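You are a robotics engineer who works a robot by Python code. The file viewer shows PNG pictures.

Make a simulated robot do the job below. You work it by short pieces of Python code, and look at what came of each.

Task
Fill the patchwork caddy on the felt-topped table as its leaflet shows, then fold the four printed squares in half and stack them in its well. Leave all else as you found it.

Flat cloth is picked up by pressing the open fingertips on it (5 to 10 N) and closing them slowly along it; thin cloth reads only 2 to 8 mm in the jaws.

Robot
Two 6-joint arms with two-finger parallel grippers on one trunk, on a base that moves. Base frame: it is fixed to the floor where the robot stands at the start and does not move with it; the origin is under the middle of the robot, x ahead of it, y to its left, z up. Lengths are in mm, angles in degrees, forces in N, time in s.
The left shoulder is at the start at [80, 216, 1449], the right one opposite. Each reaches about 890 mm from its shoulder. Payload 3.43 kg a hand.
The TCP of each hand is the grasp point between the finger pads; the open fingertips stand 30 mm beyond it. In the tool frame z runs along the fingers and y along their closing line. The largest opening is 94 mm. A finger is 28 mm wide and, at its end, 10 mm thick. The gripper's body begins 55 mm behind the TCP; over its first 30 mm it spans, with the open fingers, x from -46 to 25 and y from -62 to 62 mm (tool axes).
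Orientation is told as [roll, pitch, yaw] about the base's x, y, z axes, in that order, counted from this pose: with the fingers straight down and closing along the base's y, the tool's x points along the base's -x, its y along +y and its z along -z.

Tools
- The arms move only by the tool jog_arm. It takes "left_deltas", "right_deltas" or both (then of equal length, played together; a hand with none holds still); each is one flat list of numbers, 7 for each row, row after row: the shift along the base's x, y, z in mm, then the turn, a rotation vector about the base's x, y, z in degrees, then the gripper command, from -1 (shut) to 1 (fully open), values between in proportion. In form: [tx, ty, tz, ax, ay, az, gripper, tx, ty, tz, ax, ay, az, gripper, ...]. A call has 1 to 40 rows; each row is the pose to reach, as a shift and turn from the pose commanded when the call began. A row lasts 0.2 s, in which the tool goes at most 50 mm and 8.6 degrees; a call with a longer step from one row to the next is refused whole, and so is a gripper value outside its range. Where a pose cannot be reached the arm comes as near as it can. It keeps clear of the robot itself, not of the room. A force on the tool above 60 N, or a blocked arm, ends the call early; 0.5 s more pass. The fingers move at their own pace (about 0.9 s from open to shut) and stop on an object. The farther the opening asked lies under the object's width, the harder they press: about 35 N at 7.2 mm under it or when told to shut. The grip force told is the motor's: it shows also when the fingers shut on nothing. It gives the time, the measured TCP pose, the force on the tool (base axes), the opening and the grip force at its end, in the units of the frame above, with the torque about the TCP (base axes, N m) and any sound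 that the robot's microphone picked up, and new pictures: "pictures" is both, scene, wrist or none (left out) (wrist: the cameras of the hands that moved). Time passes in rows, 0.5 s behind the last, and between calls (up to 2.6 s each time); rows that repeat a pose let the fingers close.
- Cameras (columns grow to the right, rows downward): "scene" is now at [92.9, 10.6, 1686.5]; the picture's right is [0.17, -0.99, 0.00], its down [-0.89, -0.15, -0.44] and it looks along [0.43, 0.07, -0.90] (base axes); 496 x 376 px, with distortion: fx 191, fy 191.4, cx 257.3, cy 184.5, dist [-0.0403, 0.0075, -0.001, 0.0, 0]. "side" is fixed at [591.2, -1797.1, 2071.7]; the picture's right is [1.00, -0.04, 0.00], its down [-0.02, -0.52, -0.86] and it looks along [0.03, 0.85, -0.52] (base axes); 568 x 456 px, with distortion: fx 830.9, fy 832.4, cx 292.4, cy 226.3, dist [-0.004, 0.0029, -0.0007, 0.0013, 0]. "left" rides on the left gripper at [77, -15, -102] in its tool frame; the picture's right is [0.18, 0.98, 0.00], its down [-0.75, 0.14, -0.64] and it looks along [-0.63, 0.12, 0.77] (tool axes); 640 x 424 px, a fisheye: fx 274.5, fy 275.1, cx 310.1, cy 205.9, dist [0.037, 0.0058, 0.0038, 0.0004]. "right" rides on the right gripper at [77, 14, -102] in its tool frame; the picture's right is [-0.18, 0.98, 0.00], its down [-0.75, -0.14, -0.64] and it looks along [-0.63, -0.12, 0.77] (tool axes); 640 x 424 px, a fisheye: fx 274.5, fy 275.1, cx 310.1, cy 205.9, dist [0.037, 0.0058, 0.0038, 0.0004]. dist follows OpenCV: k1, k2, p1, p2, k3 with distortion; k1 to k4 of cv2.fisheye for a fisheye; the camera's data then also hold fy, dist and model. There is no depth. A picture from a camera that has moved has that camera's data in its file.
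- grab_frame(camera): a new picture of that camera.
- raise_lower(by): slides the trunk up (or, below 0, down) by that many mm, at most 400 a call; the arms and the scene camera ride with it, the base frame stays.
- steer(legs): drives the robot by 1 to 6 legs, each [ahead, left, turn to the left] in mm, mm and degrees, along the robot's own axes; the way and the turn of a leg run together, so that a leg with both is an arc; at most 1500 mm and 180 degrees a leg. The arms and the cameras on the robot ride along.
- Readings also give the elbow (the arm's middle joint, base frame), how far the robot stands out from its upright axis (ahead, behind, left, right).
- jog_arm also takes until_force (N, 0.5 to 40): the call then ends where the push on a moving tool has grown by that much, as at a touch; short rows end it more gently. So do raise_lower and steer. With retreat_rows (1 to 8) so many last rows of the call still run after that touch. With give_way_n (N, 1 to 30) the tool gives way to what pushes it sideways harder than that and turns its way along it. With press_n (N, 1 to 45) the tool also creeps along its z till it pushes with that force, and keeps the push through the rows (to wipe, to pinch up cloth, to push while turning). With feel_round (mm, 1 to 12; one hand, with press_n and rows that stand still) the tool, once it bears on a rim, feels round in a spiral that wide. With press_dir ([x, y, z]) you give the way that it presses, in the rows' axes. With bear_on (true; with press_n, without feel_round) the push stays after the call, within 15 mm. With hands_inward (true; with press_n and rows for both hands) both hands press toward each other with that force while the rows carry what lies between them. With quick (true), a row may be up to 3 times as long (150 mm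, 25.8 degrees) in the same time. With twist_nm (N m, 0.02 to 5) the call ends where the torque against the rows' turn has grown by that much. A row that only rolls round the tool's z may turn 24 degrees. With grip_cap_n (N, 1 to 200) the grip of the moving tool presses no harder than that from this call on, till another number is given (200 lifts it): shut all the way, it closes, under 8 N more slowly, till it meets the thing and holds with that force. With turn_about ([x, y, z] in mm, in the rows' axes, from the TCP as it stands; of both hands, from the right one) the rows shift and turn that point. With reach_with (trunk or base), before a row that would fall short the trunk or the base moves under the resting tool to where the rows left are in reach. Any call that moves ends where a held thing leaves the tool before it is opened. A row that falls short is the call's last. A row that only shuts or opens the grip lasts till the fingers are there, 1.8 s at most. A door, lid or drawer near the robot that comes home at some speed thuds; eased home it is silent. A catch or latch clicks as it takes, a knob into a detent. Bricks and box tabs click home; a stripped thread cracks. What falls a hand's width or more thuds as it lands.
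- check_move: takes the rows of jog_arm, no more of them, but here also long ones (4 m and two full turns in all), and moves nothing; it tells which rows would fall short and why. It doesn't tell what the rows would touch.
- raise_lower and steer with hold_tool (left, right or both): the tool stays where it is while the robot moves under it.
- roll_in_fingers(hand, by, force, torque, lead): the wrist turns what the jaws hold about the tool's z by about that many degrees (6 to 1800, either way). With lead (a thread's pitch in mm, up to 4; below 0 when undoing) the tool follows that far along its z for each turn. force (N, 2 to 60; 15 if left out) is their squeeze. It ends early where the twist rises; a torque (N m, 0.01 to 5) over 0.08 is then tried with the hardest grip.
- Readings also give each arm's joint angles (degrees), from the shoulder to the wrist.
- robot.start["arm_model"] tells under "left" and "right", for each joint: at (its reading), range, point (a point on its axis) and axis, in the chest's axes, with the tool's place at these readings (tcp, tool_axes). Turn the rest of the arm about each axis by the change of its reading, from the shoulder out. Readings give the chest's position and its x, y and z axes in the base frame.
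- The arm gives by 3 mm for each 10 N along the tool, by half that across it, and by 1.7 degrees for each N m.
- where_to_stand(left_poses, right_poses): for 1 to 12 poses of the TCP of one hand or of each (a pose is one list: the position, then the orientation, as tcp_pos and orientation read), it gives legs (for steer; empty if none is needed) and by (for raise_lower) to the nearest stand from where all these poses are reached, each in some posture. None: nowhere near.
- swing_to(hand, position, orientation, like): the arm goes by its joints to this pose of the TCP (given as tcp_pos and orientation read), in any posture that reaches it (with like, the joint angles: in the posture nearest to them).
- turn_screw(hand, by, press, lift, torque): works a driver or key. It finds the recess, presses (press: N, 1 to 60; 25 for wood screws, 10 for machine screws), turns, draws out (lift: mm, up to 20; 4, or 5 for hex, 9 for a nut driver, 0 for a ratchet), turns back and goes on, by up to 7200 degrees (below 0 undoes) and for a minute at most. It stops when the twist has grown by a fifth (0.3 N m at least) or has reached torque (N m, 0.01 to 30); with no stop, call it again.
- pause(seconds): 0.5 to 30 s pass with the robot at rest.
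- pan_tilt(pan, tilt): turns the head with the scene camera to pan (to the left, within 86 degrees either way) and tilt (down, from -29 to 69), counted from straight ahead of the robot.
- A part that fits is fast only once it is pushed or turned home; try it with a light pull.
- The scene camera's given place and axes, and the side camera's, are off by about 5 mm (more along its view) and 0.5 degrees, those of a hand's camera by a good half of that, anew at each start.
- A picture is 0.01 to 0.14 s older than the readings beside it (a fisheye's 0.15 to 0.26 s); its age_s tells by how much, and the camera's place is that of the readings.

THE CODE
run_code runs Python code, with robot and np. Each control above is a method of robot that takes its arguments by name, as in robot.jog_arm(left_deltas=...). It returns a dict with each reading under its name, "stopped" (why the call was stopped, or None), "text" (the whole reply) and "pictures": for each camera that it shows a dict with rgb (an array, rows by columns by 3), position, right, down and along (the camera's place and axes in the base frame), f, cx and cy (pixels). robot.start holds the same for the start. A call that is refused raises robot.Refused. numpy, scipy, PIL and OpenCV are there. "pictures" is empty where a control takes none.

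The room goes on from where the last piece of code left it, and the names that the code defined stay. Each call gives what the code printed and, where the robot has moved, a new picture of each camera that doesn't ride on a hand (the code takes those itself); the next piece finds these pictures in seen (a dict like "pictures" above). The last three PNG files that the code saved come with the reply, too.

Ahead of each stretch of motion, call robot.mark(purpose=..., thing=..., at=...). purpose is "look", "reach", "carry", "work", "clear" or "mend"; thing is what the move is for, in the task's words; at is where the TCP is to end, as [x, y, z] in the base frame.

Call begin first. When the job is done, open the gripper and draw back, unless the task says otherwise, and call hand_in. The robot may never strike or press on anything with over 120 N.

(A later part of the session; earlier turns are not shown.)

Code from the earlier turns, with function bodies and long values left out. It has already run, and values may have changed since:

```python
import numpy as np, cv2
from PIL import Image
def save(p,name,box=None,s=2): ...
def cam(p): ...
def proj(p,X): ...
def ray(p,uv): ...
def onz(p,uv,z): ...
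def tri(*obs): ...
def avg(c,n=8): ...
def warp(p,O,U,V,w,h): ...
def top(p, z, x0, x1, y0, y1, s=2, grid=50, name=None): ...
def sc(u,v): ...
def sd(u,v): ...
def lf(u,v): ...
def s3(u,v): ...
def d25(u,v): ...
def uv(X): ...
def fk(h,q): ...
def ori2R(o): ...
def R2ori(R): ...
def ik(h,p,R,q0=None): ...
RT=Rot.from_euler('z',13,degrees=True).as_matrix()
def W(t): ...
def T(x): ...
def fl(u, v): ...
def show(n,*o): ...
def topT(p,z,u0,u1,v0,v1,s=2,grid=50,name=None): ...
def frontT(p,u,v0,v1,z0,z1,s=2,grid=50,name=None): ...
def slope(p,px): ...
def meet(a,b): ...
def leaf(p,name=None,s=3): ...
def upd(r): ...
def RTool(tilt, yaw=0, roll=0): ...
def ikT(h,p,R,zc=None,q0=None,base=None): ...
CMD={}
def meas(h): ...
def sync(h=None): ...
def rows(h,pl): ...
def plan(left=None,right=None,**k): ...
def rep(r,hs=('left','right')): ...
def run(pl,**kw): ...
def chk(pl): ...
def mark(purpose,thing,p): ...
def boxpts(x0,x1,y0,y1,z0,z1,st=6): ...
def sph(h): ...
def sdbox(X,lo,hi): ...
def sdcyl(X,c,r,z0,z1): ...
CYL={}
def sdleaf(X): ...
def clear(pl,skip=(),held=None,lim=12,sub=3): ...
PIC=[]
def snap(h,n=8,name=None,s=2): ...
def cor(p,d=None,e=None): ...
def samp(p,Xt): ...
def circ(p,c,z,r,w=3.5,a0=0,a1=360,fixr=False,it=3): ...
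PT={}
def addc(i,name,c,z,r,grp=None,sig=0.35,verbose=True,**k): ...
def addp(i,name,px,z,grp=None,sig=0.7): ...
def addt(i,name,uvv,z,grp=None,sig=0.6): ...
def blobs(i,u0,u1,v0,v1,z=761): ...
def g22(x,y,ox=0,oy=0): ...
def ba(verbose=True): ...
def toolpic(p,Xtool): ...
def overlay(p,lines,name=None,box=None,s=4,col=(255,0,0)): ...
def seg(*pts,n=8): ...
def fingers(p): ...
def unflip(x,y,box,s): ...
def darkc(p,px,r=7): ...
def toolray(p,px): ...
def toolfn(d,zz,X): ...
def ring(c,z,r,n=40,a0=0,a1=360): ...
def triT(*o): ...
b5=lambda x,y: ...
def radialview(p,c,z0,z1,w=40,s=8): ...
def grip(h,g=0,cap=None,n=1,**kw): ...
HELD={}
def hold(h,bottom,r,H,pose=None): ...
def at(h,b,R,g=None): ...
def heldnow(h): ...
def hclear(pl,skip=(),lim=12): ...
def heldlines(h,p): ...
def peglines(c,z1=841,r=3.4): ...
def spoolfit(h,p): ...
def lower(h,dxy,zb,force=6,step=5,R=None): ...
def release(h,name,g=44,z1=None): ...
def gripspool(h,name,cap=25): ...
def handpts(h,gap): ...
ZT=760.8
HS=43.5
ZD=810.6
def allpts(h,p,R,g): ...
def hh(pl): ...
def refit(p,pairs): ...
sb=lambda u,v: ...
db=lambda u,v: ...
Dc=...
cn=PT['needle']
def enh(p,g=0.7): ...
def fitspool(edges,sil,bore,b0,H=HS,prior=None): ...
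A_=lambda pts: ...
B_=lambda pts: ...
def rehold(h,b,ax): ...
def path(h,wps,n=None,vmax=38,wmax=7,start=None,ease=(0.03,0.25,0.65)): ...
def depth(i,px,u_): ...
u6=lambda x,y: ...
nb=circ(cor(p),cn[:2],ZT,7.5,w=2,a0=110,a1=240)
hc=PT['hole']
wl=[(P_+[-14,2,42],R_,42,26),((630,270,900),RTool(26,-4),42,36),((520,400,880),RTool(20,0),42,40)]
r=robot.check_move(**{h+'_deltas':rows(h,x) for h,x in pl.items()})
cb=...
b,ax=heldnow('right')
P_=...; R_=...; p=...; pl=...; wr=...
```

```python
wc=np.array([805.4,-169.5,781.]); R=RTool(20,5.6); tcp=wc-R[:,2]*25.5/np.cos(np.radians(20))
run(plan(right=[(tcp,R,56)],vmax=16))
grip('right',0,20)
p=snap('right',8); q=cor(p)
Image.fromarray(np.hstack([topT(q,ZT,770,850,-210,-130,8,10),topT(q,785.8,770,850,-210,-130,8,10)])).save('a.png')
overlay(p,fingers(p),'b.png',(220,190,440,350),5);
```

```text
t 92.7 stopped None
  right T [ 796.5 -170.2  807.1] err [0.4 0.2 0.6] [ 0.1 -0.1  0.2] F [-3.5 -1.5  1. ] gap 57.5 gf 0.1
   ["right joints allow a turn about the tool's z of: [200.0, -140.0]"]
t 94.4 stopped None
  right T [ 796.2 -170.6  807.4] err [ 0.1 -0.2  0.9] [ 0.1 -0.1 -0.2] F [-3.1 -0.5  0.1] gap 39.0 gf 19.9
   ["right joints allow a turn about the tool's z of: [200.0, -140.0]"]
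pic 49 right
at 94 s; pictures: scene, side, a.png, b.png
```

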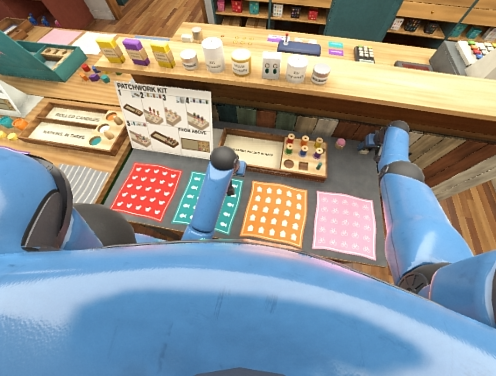

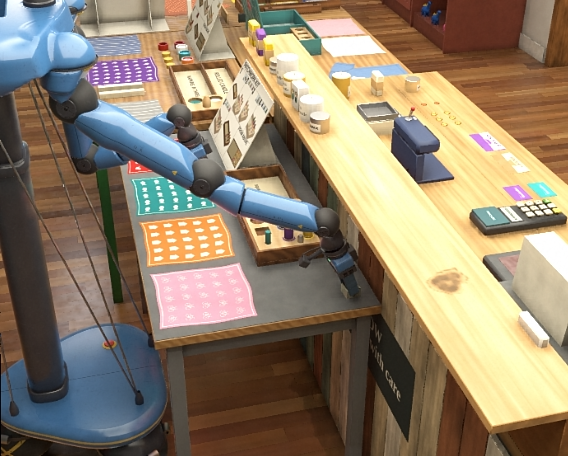

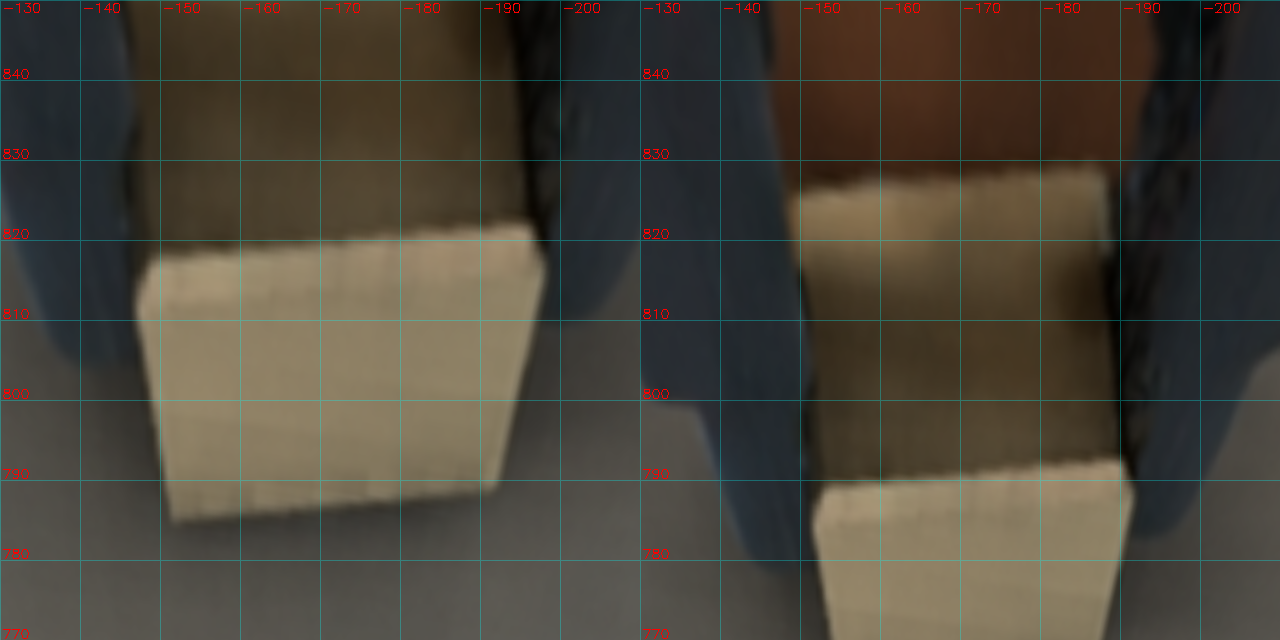

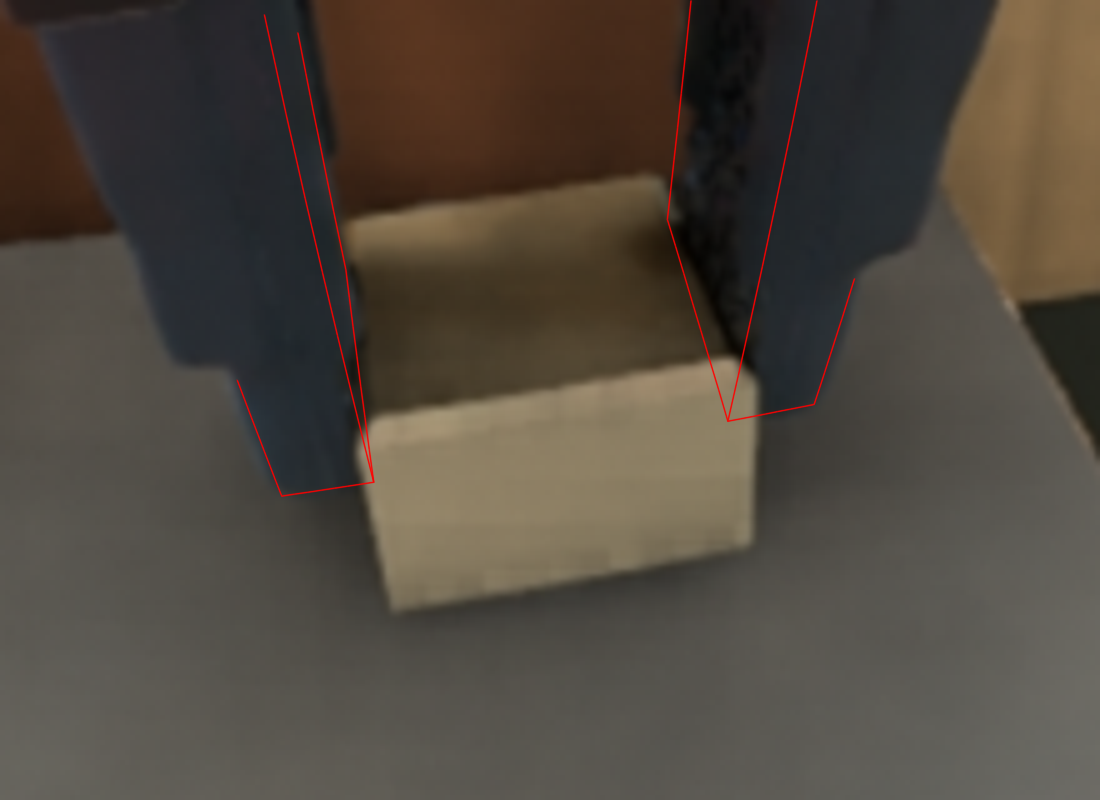

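```python
hold('right',(807.0,-169.7,ZT),28.5,26.5); del CYL['wax']
a=np.radians(5.7); e1=np.array([np.cos(a),np.sin(a),0]); e2=np.array([-np.sin(a),np.cos(a),0]); P_,R_=meas('right')
Bx=boxpts(-20.2,20.2,-20.2,20.2,0,26.5,7); HELD['right']['pts']=((np.array([807.0,-169.7,ZT])+Bx[:,:1]*e1+Bx[:,1:2]*e2+Bx[:,2:]*[0,0,1])-P_)@R_
cn4=np.array([(np.array([807.0,-169.7,ZT])+20.2*(s1*e1+s2*e2)-P_)@R_ for s1,s2 in((1,1),(1,-1),(-1,-1),(-1,1),(1,1))])
CYL['needle']=((633.4,59.7),7.6,800,847)
sc_=np.array([633.4,124.4]); R=RTool(20,-0.1)
wr=[at('right',(803,-169,782),RTool(22,5.6))+(20,),at('right',(740,-130,835),RTool(22,4))+(34,),at('right',(645,0,868),RTool(20,1))+(40,),at('right',(631,100,864),R)+(34,),at('right',(sc_[0],sc_[1]-1,836),R)+(20,),at('right',(sc_[0],sc_[1],818),R)+(10,)]
pl=plan(right=wr); hclear(pl,skip=('table',),lim=22); hh(pl)
r=robot.check_move(**{h+'_deltas':rows(h,x) for h,x in pl.items()}); print(r['text'])
```

```text
right 18 rows; near: {('held', 'needle'): (18.1, 11), ('held', 'deck'): (6.9, 17), ('held', 'front'): (13.2, 17), ('finger', 'deck'): (20.6, 17)}
hand-hand (np.float64(160.5), 17)
every row is in reach
at 94 s; pictures: scene, side
```

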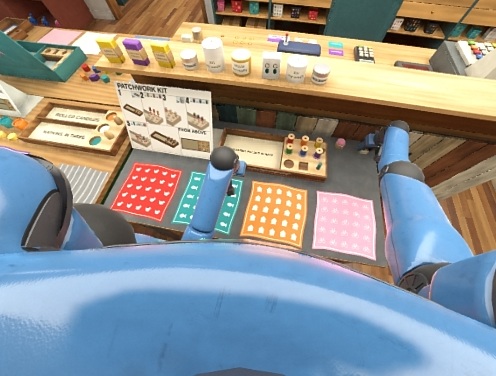

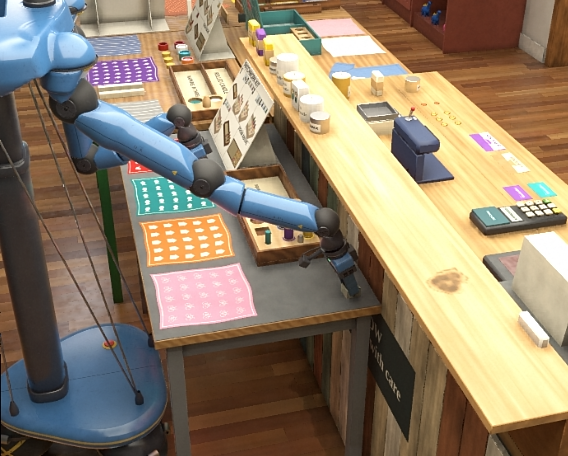

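```python
mark('carry','wax block',at('right',(*sc_,ZD-10),R)[0])
run(pl)
p=snap('right',8); q=cor(p); b,ax=heldnow('right'); print(b,ax)
sq=np.array([PT['sq%d'%k] for k in(0,1,2,3,0)])
overlay(p,[toolpic(p,seg(*cn4)),seg(*sq)@RT.T],'b.png',(220,190,480,390),5)
Image.fromarray(np.hstack([topT(q,b[2],595,675,85,165,8,10),topT(q,ZD,595,675,85,165,8,10)])).save('a.png')
print((cn4@meas('right')[1].T+meas('right')[0])[:4])
```

```text
t 98.1 stopped None
  right T [623.  124.9 865.1] err [0.3 0.2 0.5] [-0.2  0.   0.1] F [-1.9 -0.3 -0.1] gap 39.0 gf 20.5
   ["right joints allow a turn about the tool's z of: [160.0, -180.0]"]
pic 50 right
[633.7 124.5 818.5] [0. 0. 1.]
[[653.8 144.8 818.3]
 [654.  104.4 818.5]
 [613.6 104.2 818.6]
 [613.4 144.6 818.4]]
at 98 s; pictures: scene, side, b.png, a.png
```

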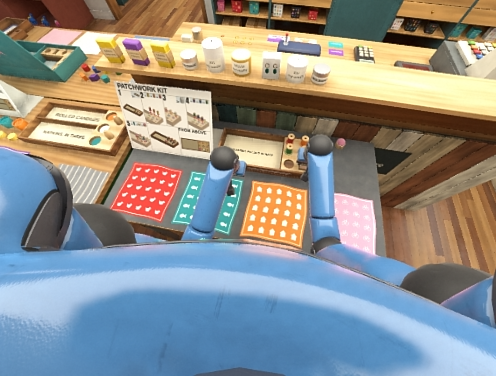

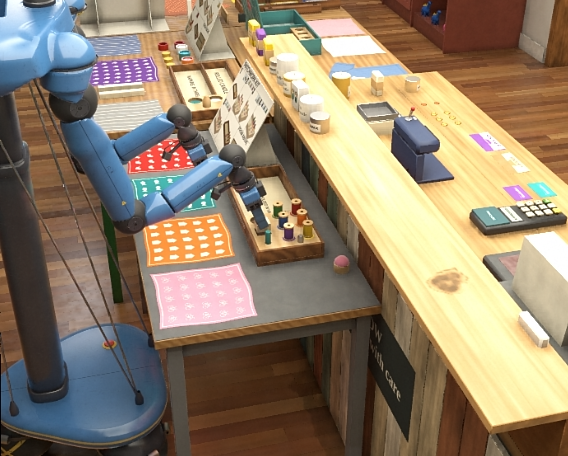

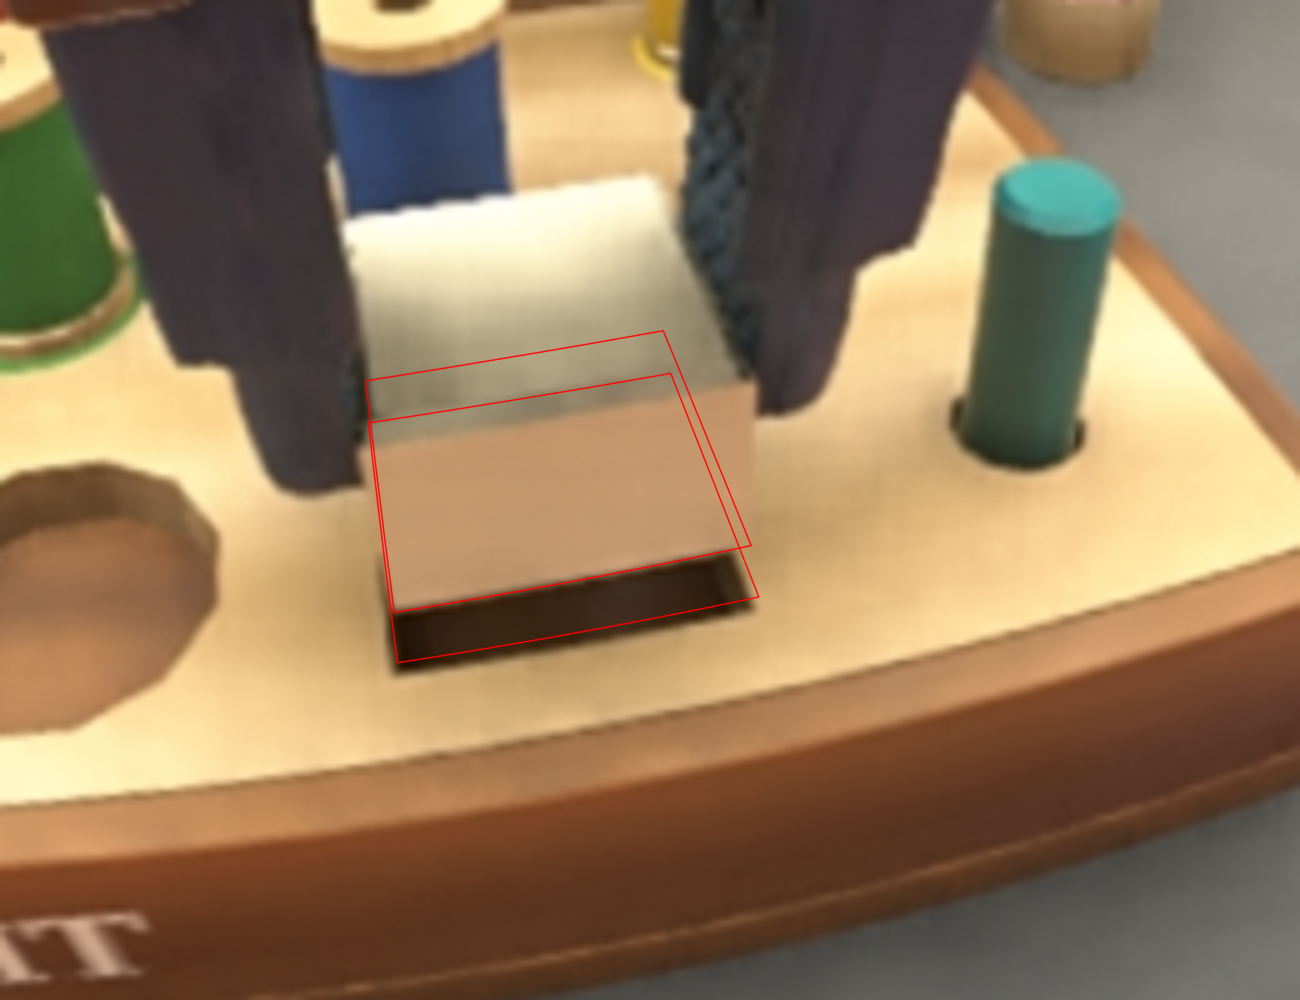

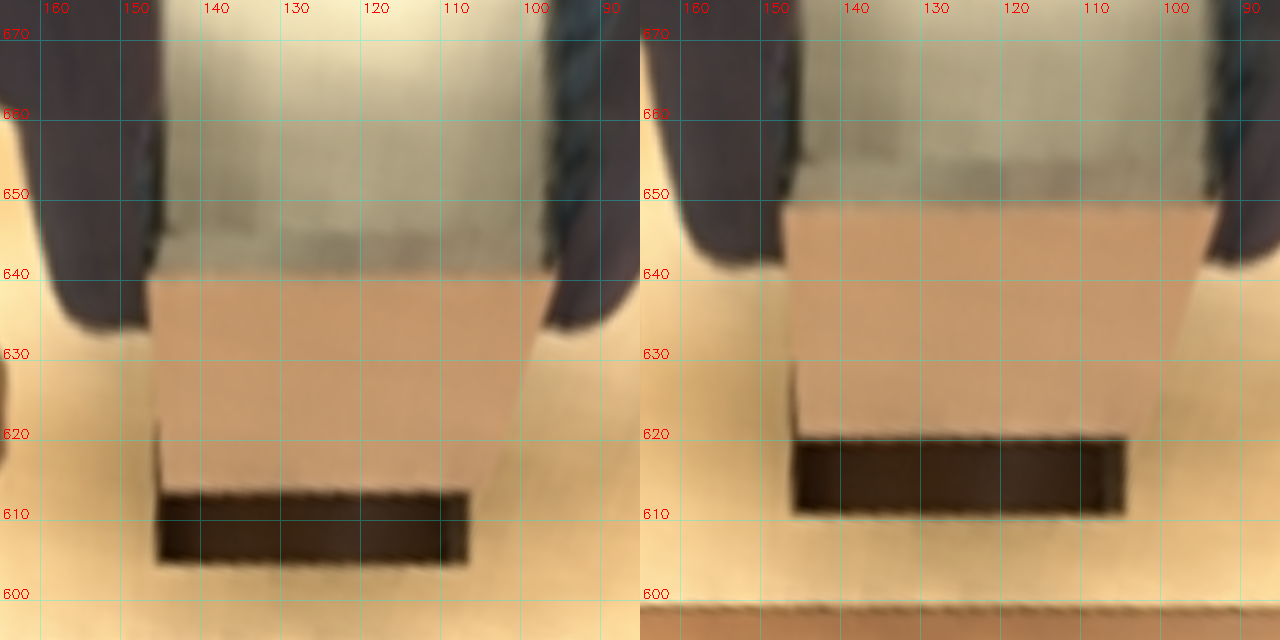

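```python
lower('right',np.array([-0.6,0.3]),ZD-12,step=3.5)
p=snap('right',6); overlay(p,[],'b.png',(220,190,480,390),3);
```

```text
t 99.7 stopped None
  right T [622.7 125.2 845.6] err [0.6 0.3 0.9] [-0.1 -0.2  0.1] F [-0.3 -0.4  2.8] gap 39.0 gf 20.1
   ["right joints allow a turn about the tool's z of: [160.0, -180.0]"]
  bottom now [633.6 124.9 799. ]
pic 51 right
at 100 s; pictures: scene, side, b.png
```

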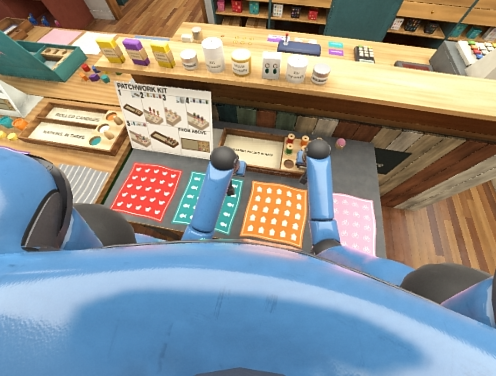

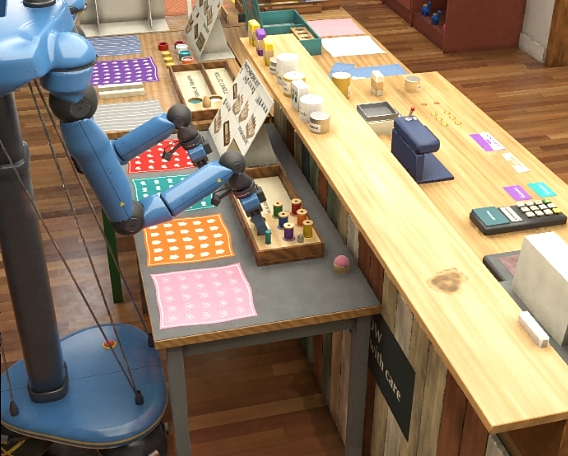

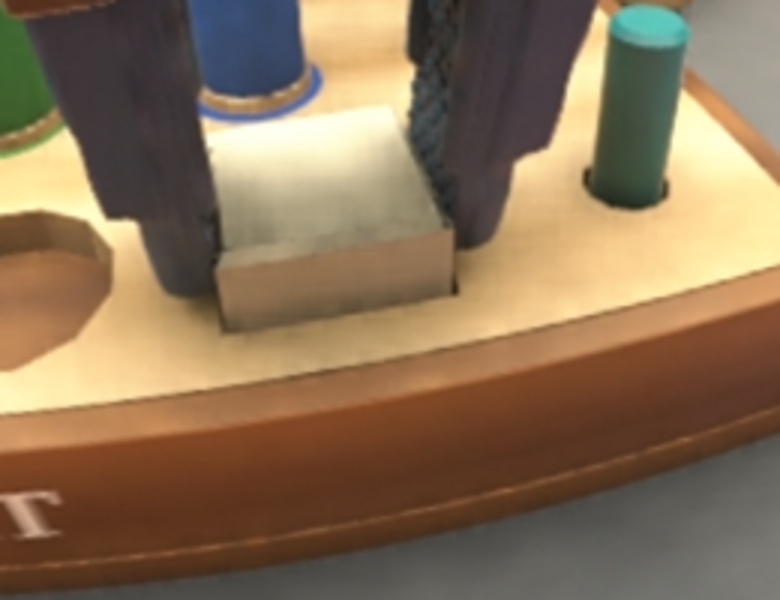

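```python
release('right','wax block',50); CYL['wax']=((633.4,124.4),22,798,826); del CYL['wax block']
p=snap('right',6); im0=overlay(p,[],None,(220,190,480,390),3)
P_,R_=CMD['right']; R=RTool(22,0); pc=np.array([816.5,-56,782.]); tcp=pc-R[:,2]*25.5/np.cos(np.radians(22))
wr=[(P_+[-6,0,50],R_,50,26),((660,30,905),RTool(23),58,38),((760,-54,865),RTool(26),62,38),(tcp+[-9,0,22],RTool(24),62,24),(tcp,R,62,16)]
pl=plan(right=wr); hclear(pl,lim=20); print(tcp)
r=robot.check_move(**{h+'_deltas':rows(h,x) for h,x in pl.items()}); print(r['text'])
Image.fromarray(im0).save('a.png')
```

```text
t 100.5 stopped None
  right T [621.4 125.  845.1] err [-0.6  0.1  0.4] [-0.1 -0.1  0.1] F [-2.8 -1.2  2.5] gap 50.0 gf 0.1
   ["right joints allow a turn about the tool's z of: [160.0, -180.0]"]
pic 52 right
right 15 rows; near: {('finger', 'deck'): (6.3, 0), ('finger', 'front'): (17.2, 0), ('finger', 'needle'): (14.7, 0), ('finger', 'wax'): (3.0, 0), ('finger', 'purple'): (18.3, 6), ('finger', 'pin'): (9.5, 11), ('finger', 'table'): (13.4, 14)}
[806.2 -56.  807.5]
every row is in reach
at 101 s; pictures: scene, side, a.png
```

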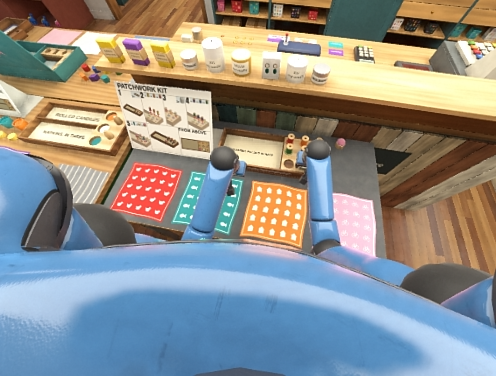

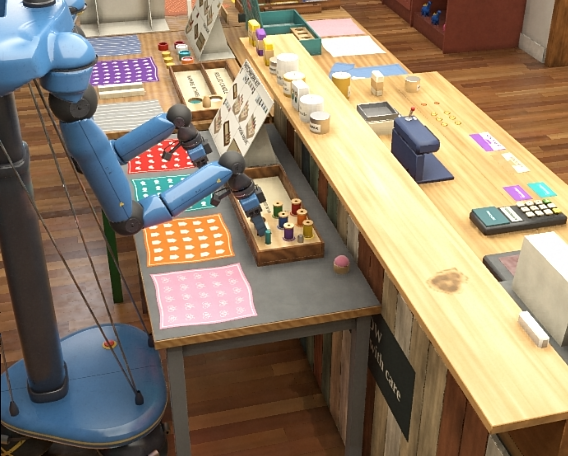

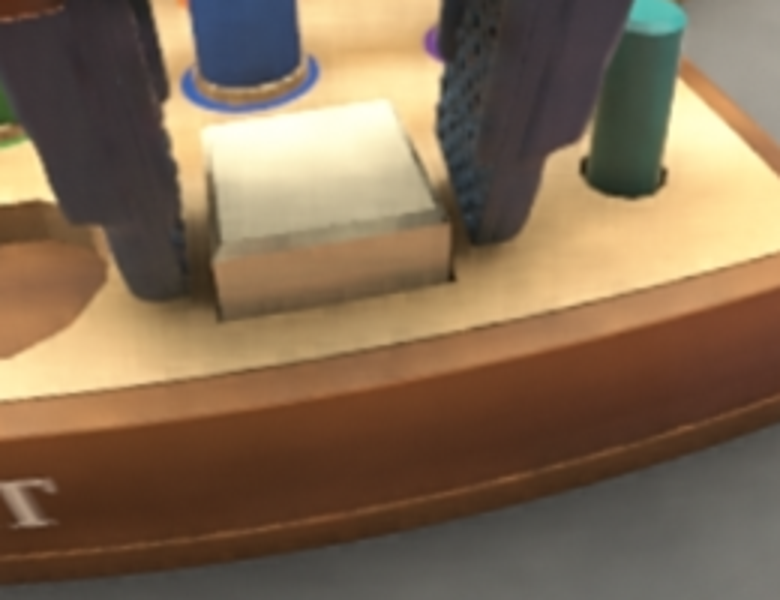

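```python
mark('reach','pincushion',tcp)
run(pl)
p=snap('right',8); q=cor(p); pb=circ(q,(816.5,-56),ZT,22,w=3,a0=105,a1=245); print(pb)
overlay(p,fingers(p)+[ring(pb[0],ZT,pb[1]),ring(pb[0],ZT+28,pb[1])],'a.png',(220,170,440,350),5);
```

```text
t 103.8 stopped None
  right T [805.7 -55.6 807.9] err [-0.4  0.4  0.4] [-0.  -0.3 -0. ] F [-1.5  0.9  0.6] gap 63.0 gf 0.0
   ["right joints allow a turn about the tool's z of: [180.0, -160.0]"]
pic 53 right
(array([817.1, -55.6]), np.float64(22.235624592339008), 1.0)
at 104 s; pictures: scene, side, a.png
```

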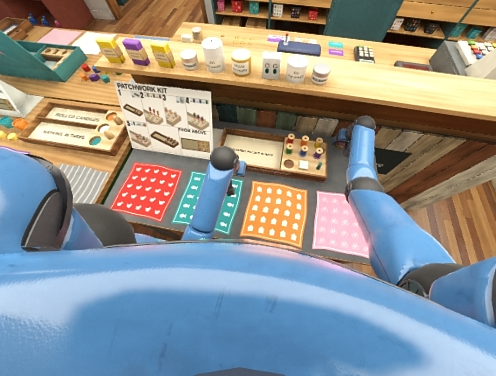

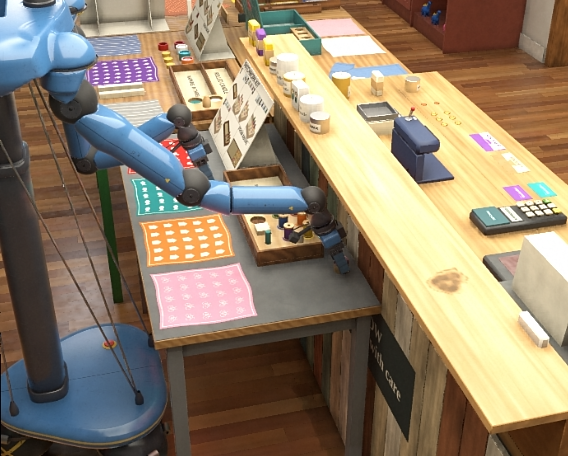

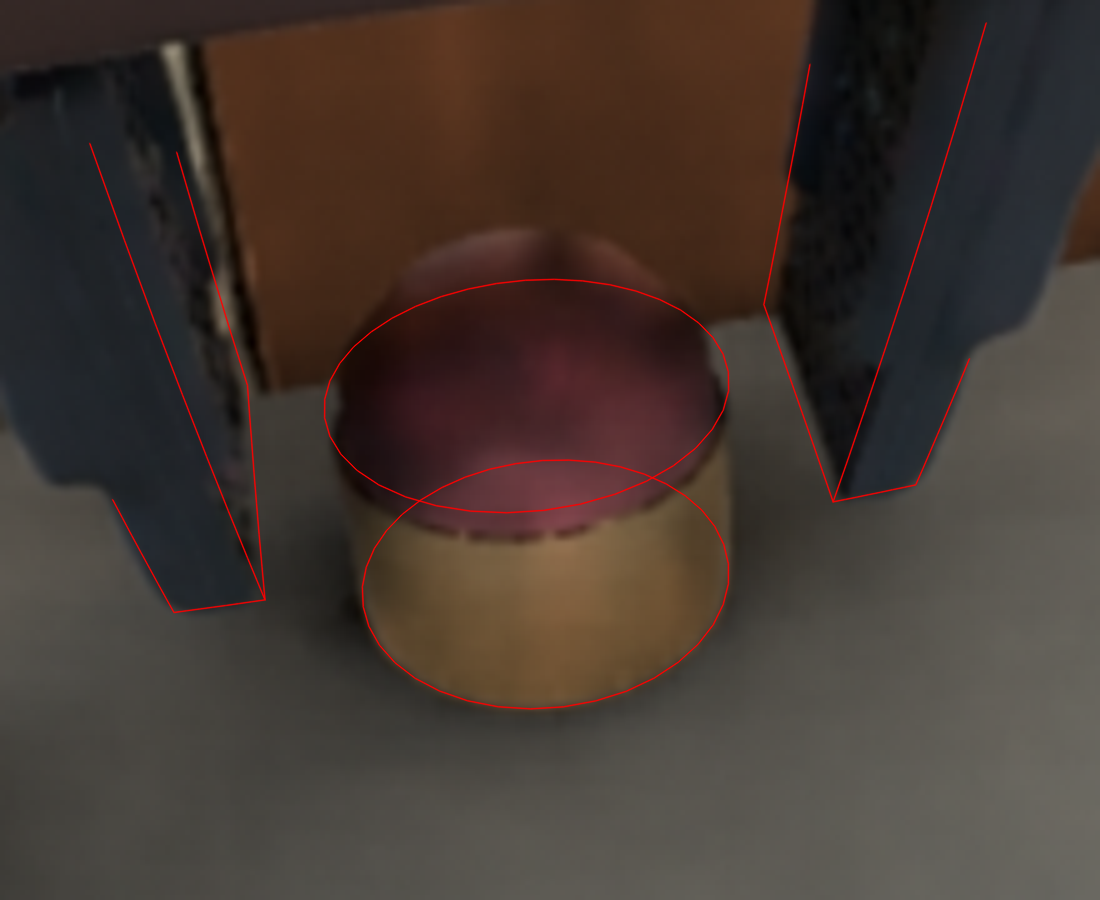

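```python
run(plan(right=[((810.5,-55.9,804),RTool(22),60)],vmax=8,ease=(0.3,)))
grip('right',0,28)
p=snap('right',8); q=cor(p); pb=circ(q,(817,-56),ZT,22.2,w=2.5,a0=115,a1=240); print(pb, circ(q,(817,-56),ZT,22.15,w=2.5,a0=115,a1=240,fixr=True))
hold('right',(pb[0][0],pb[0][1],ZT),22.2,45); del CYL['pin']
rc=np.array([633.5,189.7]); R=RTool(22,0)
wr=[at('right',(812,-57,782),RTool(25))+(20,),at('right',(750,-55,835),RTool(25))+(32,),at('right',(655,20,872),RTool(22))+(38,),at('right',(630,150,866),R)+(38,),at('right',(rc[0],rc[1]-2,838),R)+(22,),at('right',(rc[0],rc[1],818),R)+(9,)]
pl=plan(right=wr); hclear(pl,skip=('table',),lim=22); hh(pl)
r=robot.check_move(**{h+'_deltas':rows(h,x) for h,x in pl.items()}); print(r['text'])
overlay(p,fingers(p)+[ring(pb[0],ZT,pb[1]),ring(pb[0],ZT+25,pb[1])],'a.png',(220,170,440,350),4);
```

```text
t 104.8 stopped None
  right T [809.8 -55.6 805. ] err [-0.7  0.3  1. ] [-0.1  0.1 -0. ] F [-3.3  0.3  0.6] gap 60.0 gf 0.0
   ["right joints allow a turn about the tool's z of: [180.0, -160.0]"]
t 106.2 stopped None
  right T [810.3 -55.7 805. ] err [-0.2  0.2  1. ] [-0.1  0.1 -0. ] F [-3.9  0.6  1.2] gap 42.5 gf 27.4
   ["right joints allow a turn about the tool's z of: [180.0, -160.0]"]
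pic 54 right
(array([818.1, -56. ]), np.float64(22.437445686644143), 1.0) (array([817.8, -55.9]), 22.15, 1.0)
right 18 rows; near: {('held', 'wax'): (20.5, 14), ('finger', 'wax'): (13.1, 17), ('held', 'deck'): (6.9, 17), ('held', 'front'): (11.6, 17), ('finger', 'deck'): (18.1, 17)}
hand-hand (np.float64(100.7), 16)
every row is in reach
at 106 s; pictures: scene, side, a.png
```

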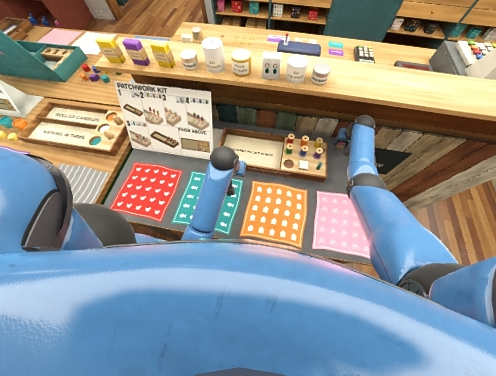

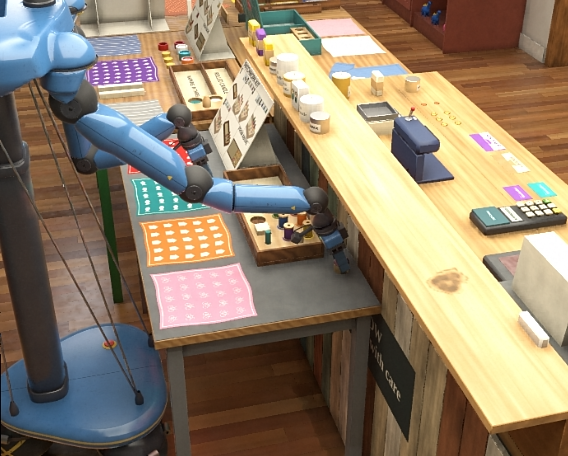

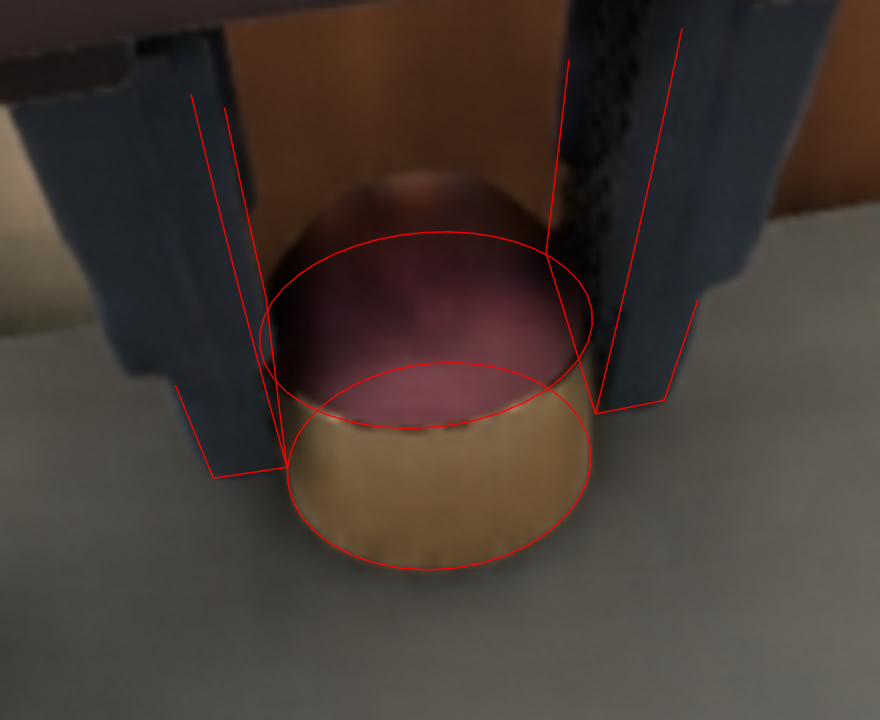

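```python
hold('right',(817.8,-55.9,ZT),22.15,45)
wr=[at('right',(812,-57,782),RTool(25))+(20,),at('right',(750,-55,835),RTool(25))+(32,),at('right',(655,20,872),RTool(22))+(38,),at('right',(630,150,866),R)+(38,),at('right',(rc[0],rc[1]-2,838),R)+(22,),at('right',(rc[0],rc[1],818),R)+(9,)]
pl=plan(right=wr)
mark('carry','pincushion',at('right',(*rc,ZD-10),R)[0])
run(pl)
p=snap('right',8); q=cor(p); b,ax=heldnow('right')
cb=circ(q,b[:2],b[2],22.15,w=1.8,a0=120,a1=235,fixr=True); dc=circ(q,rc,ZD,23.3,w=2,a0=115,a1=245,fixr=True); print(b,cb,dc,circ(q,rc,ZD,23.3,w=2,a0=115,a1=245))
overlay(p,heldlines('right',p)[:1]+[ring(dc[0],ZD,dc[1])],'a.png',(220,190,460,390),5);
```

```text
t 110.1 stopped None
  right T [625.5 189.8 862.9] err [-0.4 -0.1  0.7] [ 0.1 -0.  -0.1] F [-1.3 -2.   2.3] gap 42.5 gf 28.0
   ["right joints allow a turn about the tool's z of: [150.0, -190.0]"]
pic 55 right
[633.1 189.7 818.7] (array([633.1, 189.6]), 22.15, 1.0) (array([632.2, 189.6]), 23.3, 0.9305555555555556) (array([632.1, 189.6]), np.float64(23.13978587903543), 0.9166666666666666)
at 110 s; pictures: scene, side, a.png
```

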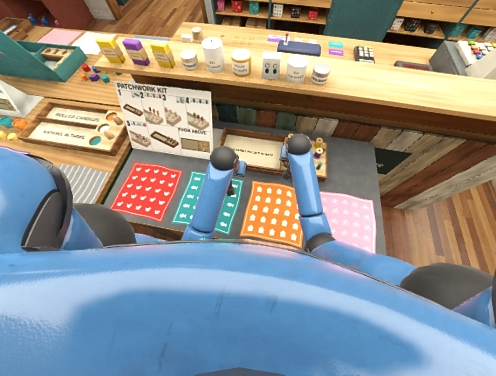

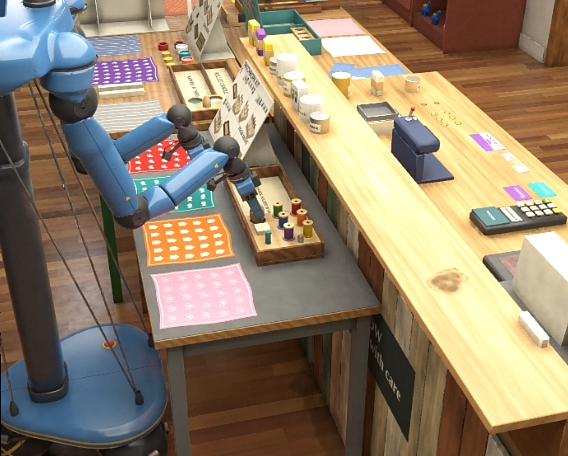

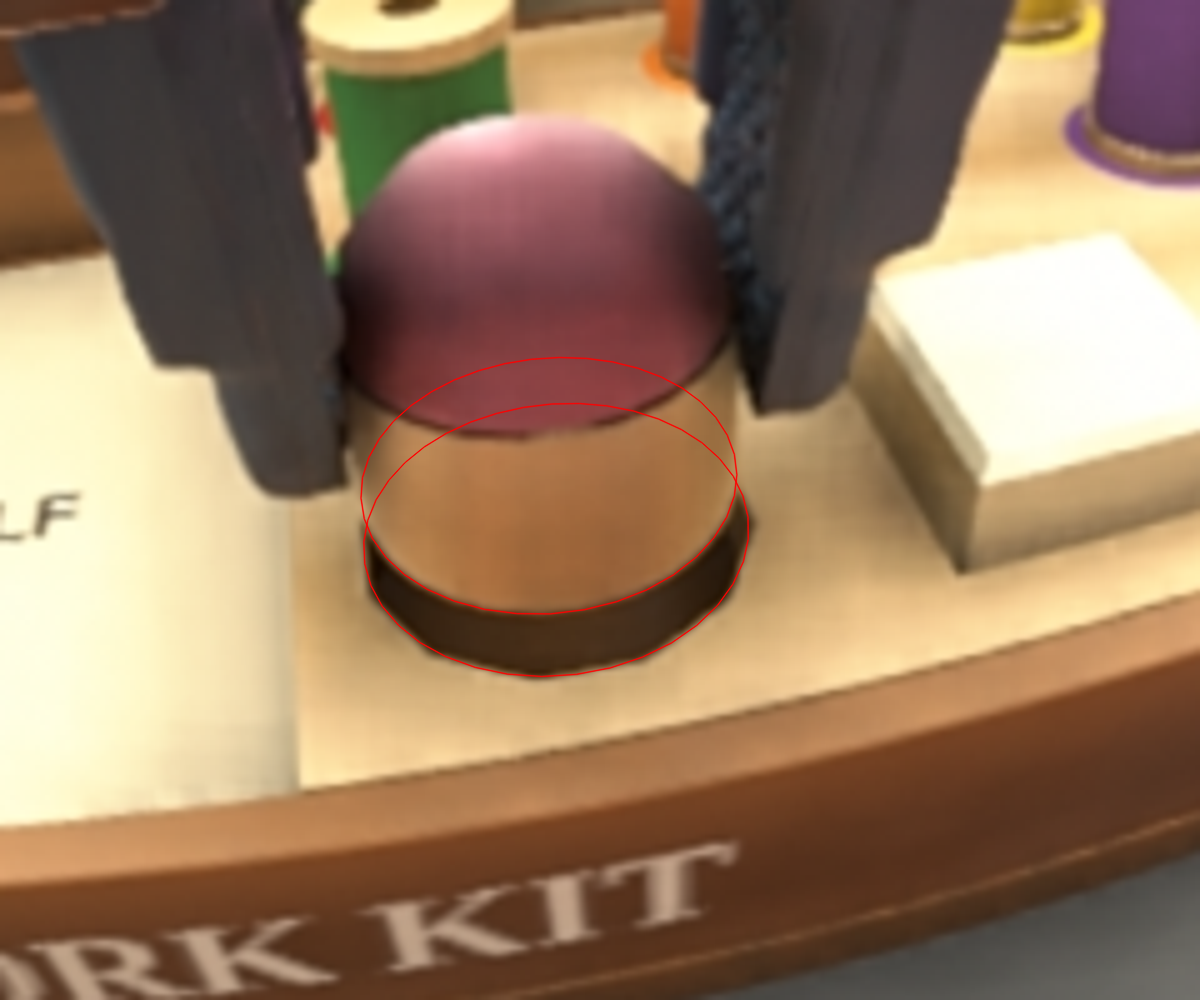

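```python
lower('right',np.array([-0.3,0.0]),800.3,step=3.5)
b,ax=heldnow('right')
if b[2]<803:
    release('right','pincushion',52); CYL['pin']=CYL.pop('pincushion')
p=snap('right',6); overlay(p,[],'a.png',(160,150,560,424),3);
```

```text
t 111.7 stopped None
  right T [626.1 189.7 844.9] err [ 0.5 -0.1  1.1] [ 0.1 -0.2 -0.1] F [ 0.4 -2.2  3.7] gap 42.5 gf 28.3
   ["right joints allow a turn about the tool's z of: [150.0, -190.0]"]
  bottom now [633.8 189.7 800.7]
t 112.4 stopped None
  right T [624.8 189.4 844.4] err [-0.8 -0.4  0.6] [ 0.1 -0.2 -0.1] F [-2.9 -1.6  1.8] gap 52.5 gf 0.0
   ["right joints allow a turn about the tool's z of: [150.0, -190.0]"]
pic 56 right
at 112 s; pictures: scene, side, a.png
```

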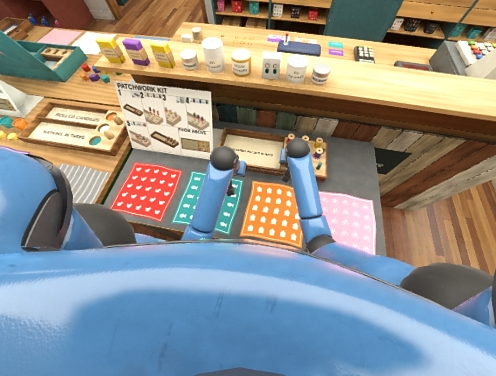

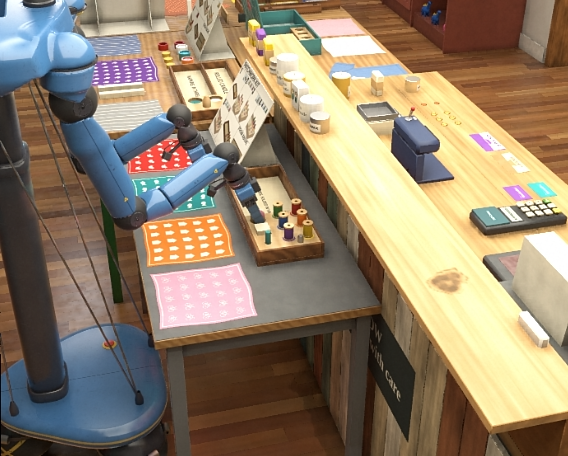

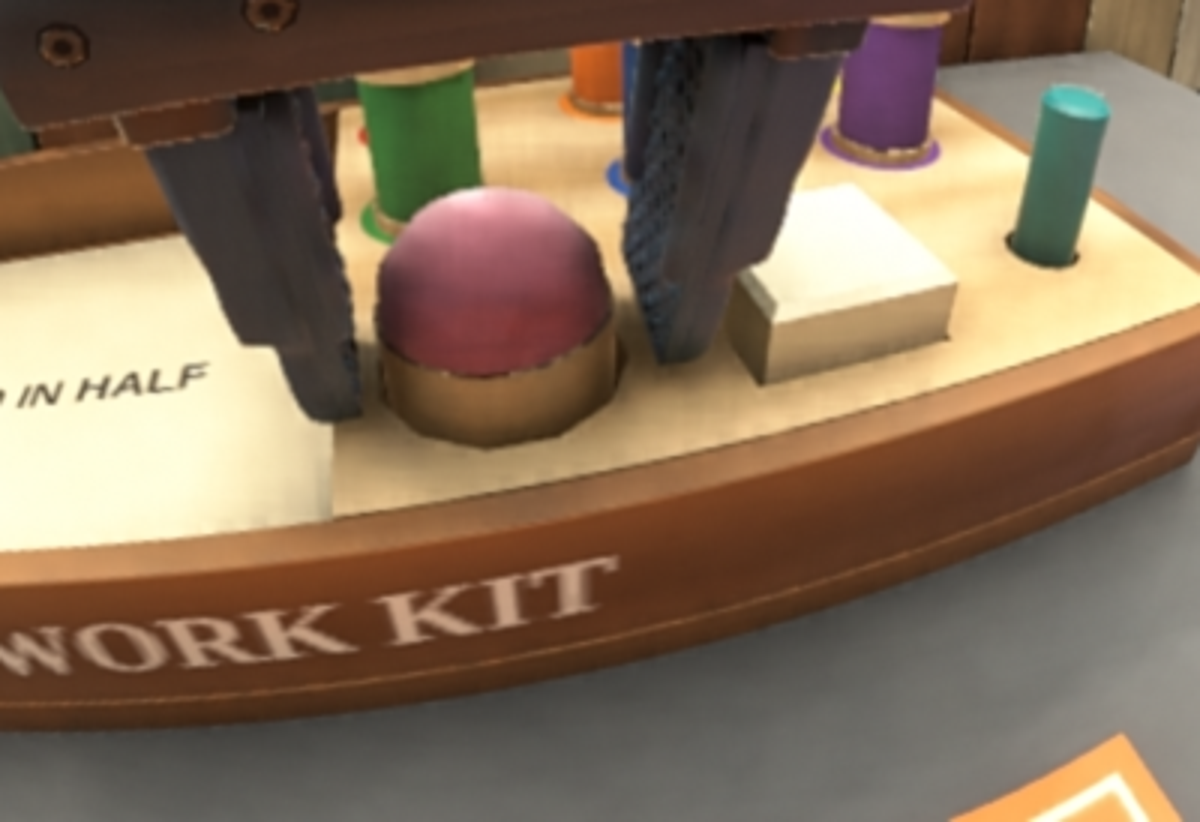

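```python
Sn=avg('scene',8); Dn=avg('side',8)
Dn2=dict(Dc); Dn2['rgb']=Dn['rgb']; Dn1=dict(Dc)
ims=[topT(cor(PIC[0]),761.5,270,570,-220,940,1.25,50),topT(Dn1,761.5,270,570,-220,940,1.25,50),topT(cor(PIC[2]),761.5,270,570,-220,940,1.25,50)]
Image.fromarray(np.vstack(ims)).save('a.png')
q=cor(PIC[4])
print('well floor corners (z guess)')
for z in(764,768,772): print(z,T(onz(q,fl(497,543),z)),T(onz(q,fl(931,606),z)),T(onz(cor(PIC[5]),fl(158,625),z)))
print(triT((4,fl(497,543)),(5,fl(158,625))),triT((4,fl(889,702)),(5,fl(434,706))),triT((4,fl(889,702)),(5,fl(434,706)),(3,fl(115,632))))
topT(q,ZD,570,810,180,560,3.5,20,'b.png');
```

```text
well floor corners (z guess)
764 [787.9 517.3 764. ] [791.2 216.2 764. ] [788.7 525.4 764. ]
768 [783.2 514.8 768. ] [786.4 218.9 768. ] [784.  519.1 768. ]
772 [778.4 512.3 772. ] [781.6 221.5 772. ] [779.2 512.8 772. ]
(array([778.7, 512.3, 772.1]), [0.2, 0.2]) (array([697.3, 265.4, 772.9]), [0.4, 0.4]) (array([696.1, 265.7, 774.8]), [0.5, 1.3, 1.0])
at 112 s; pictures: a.png, b.png
```

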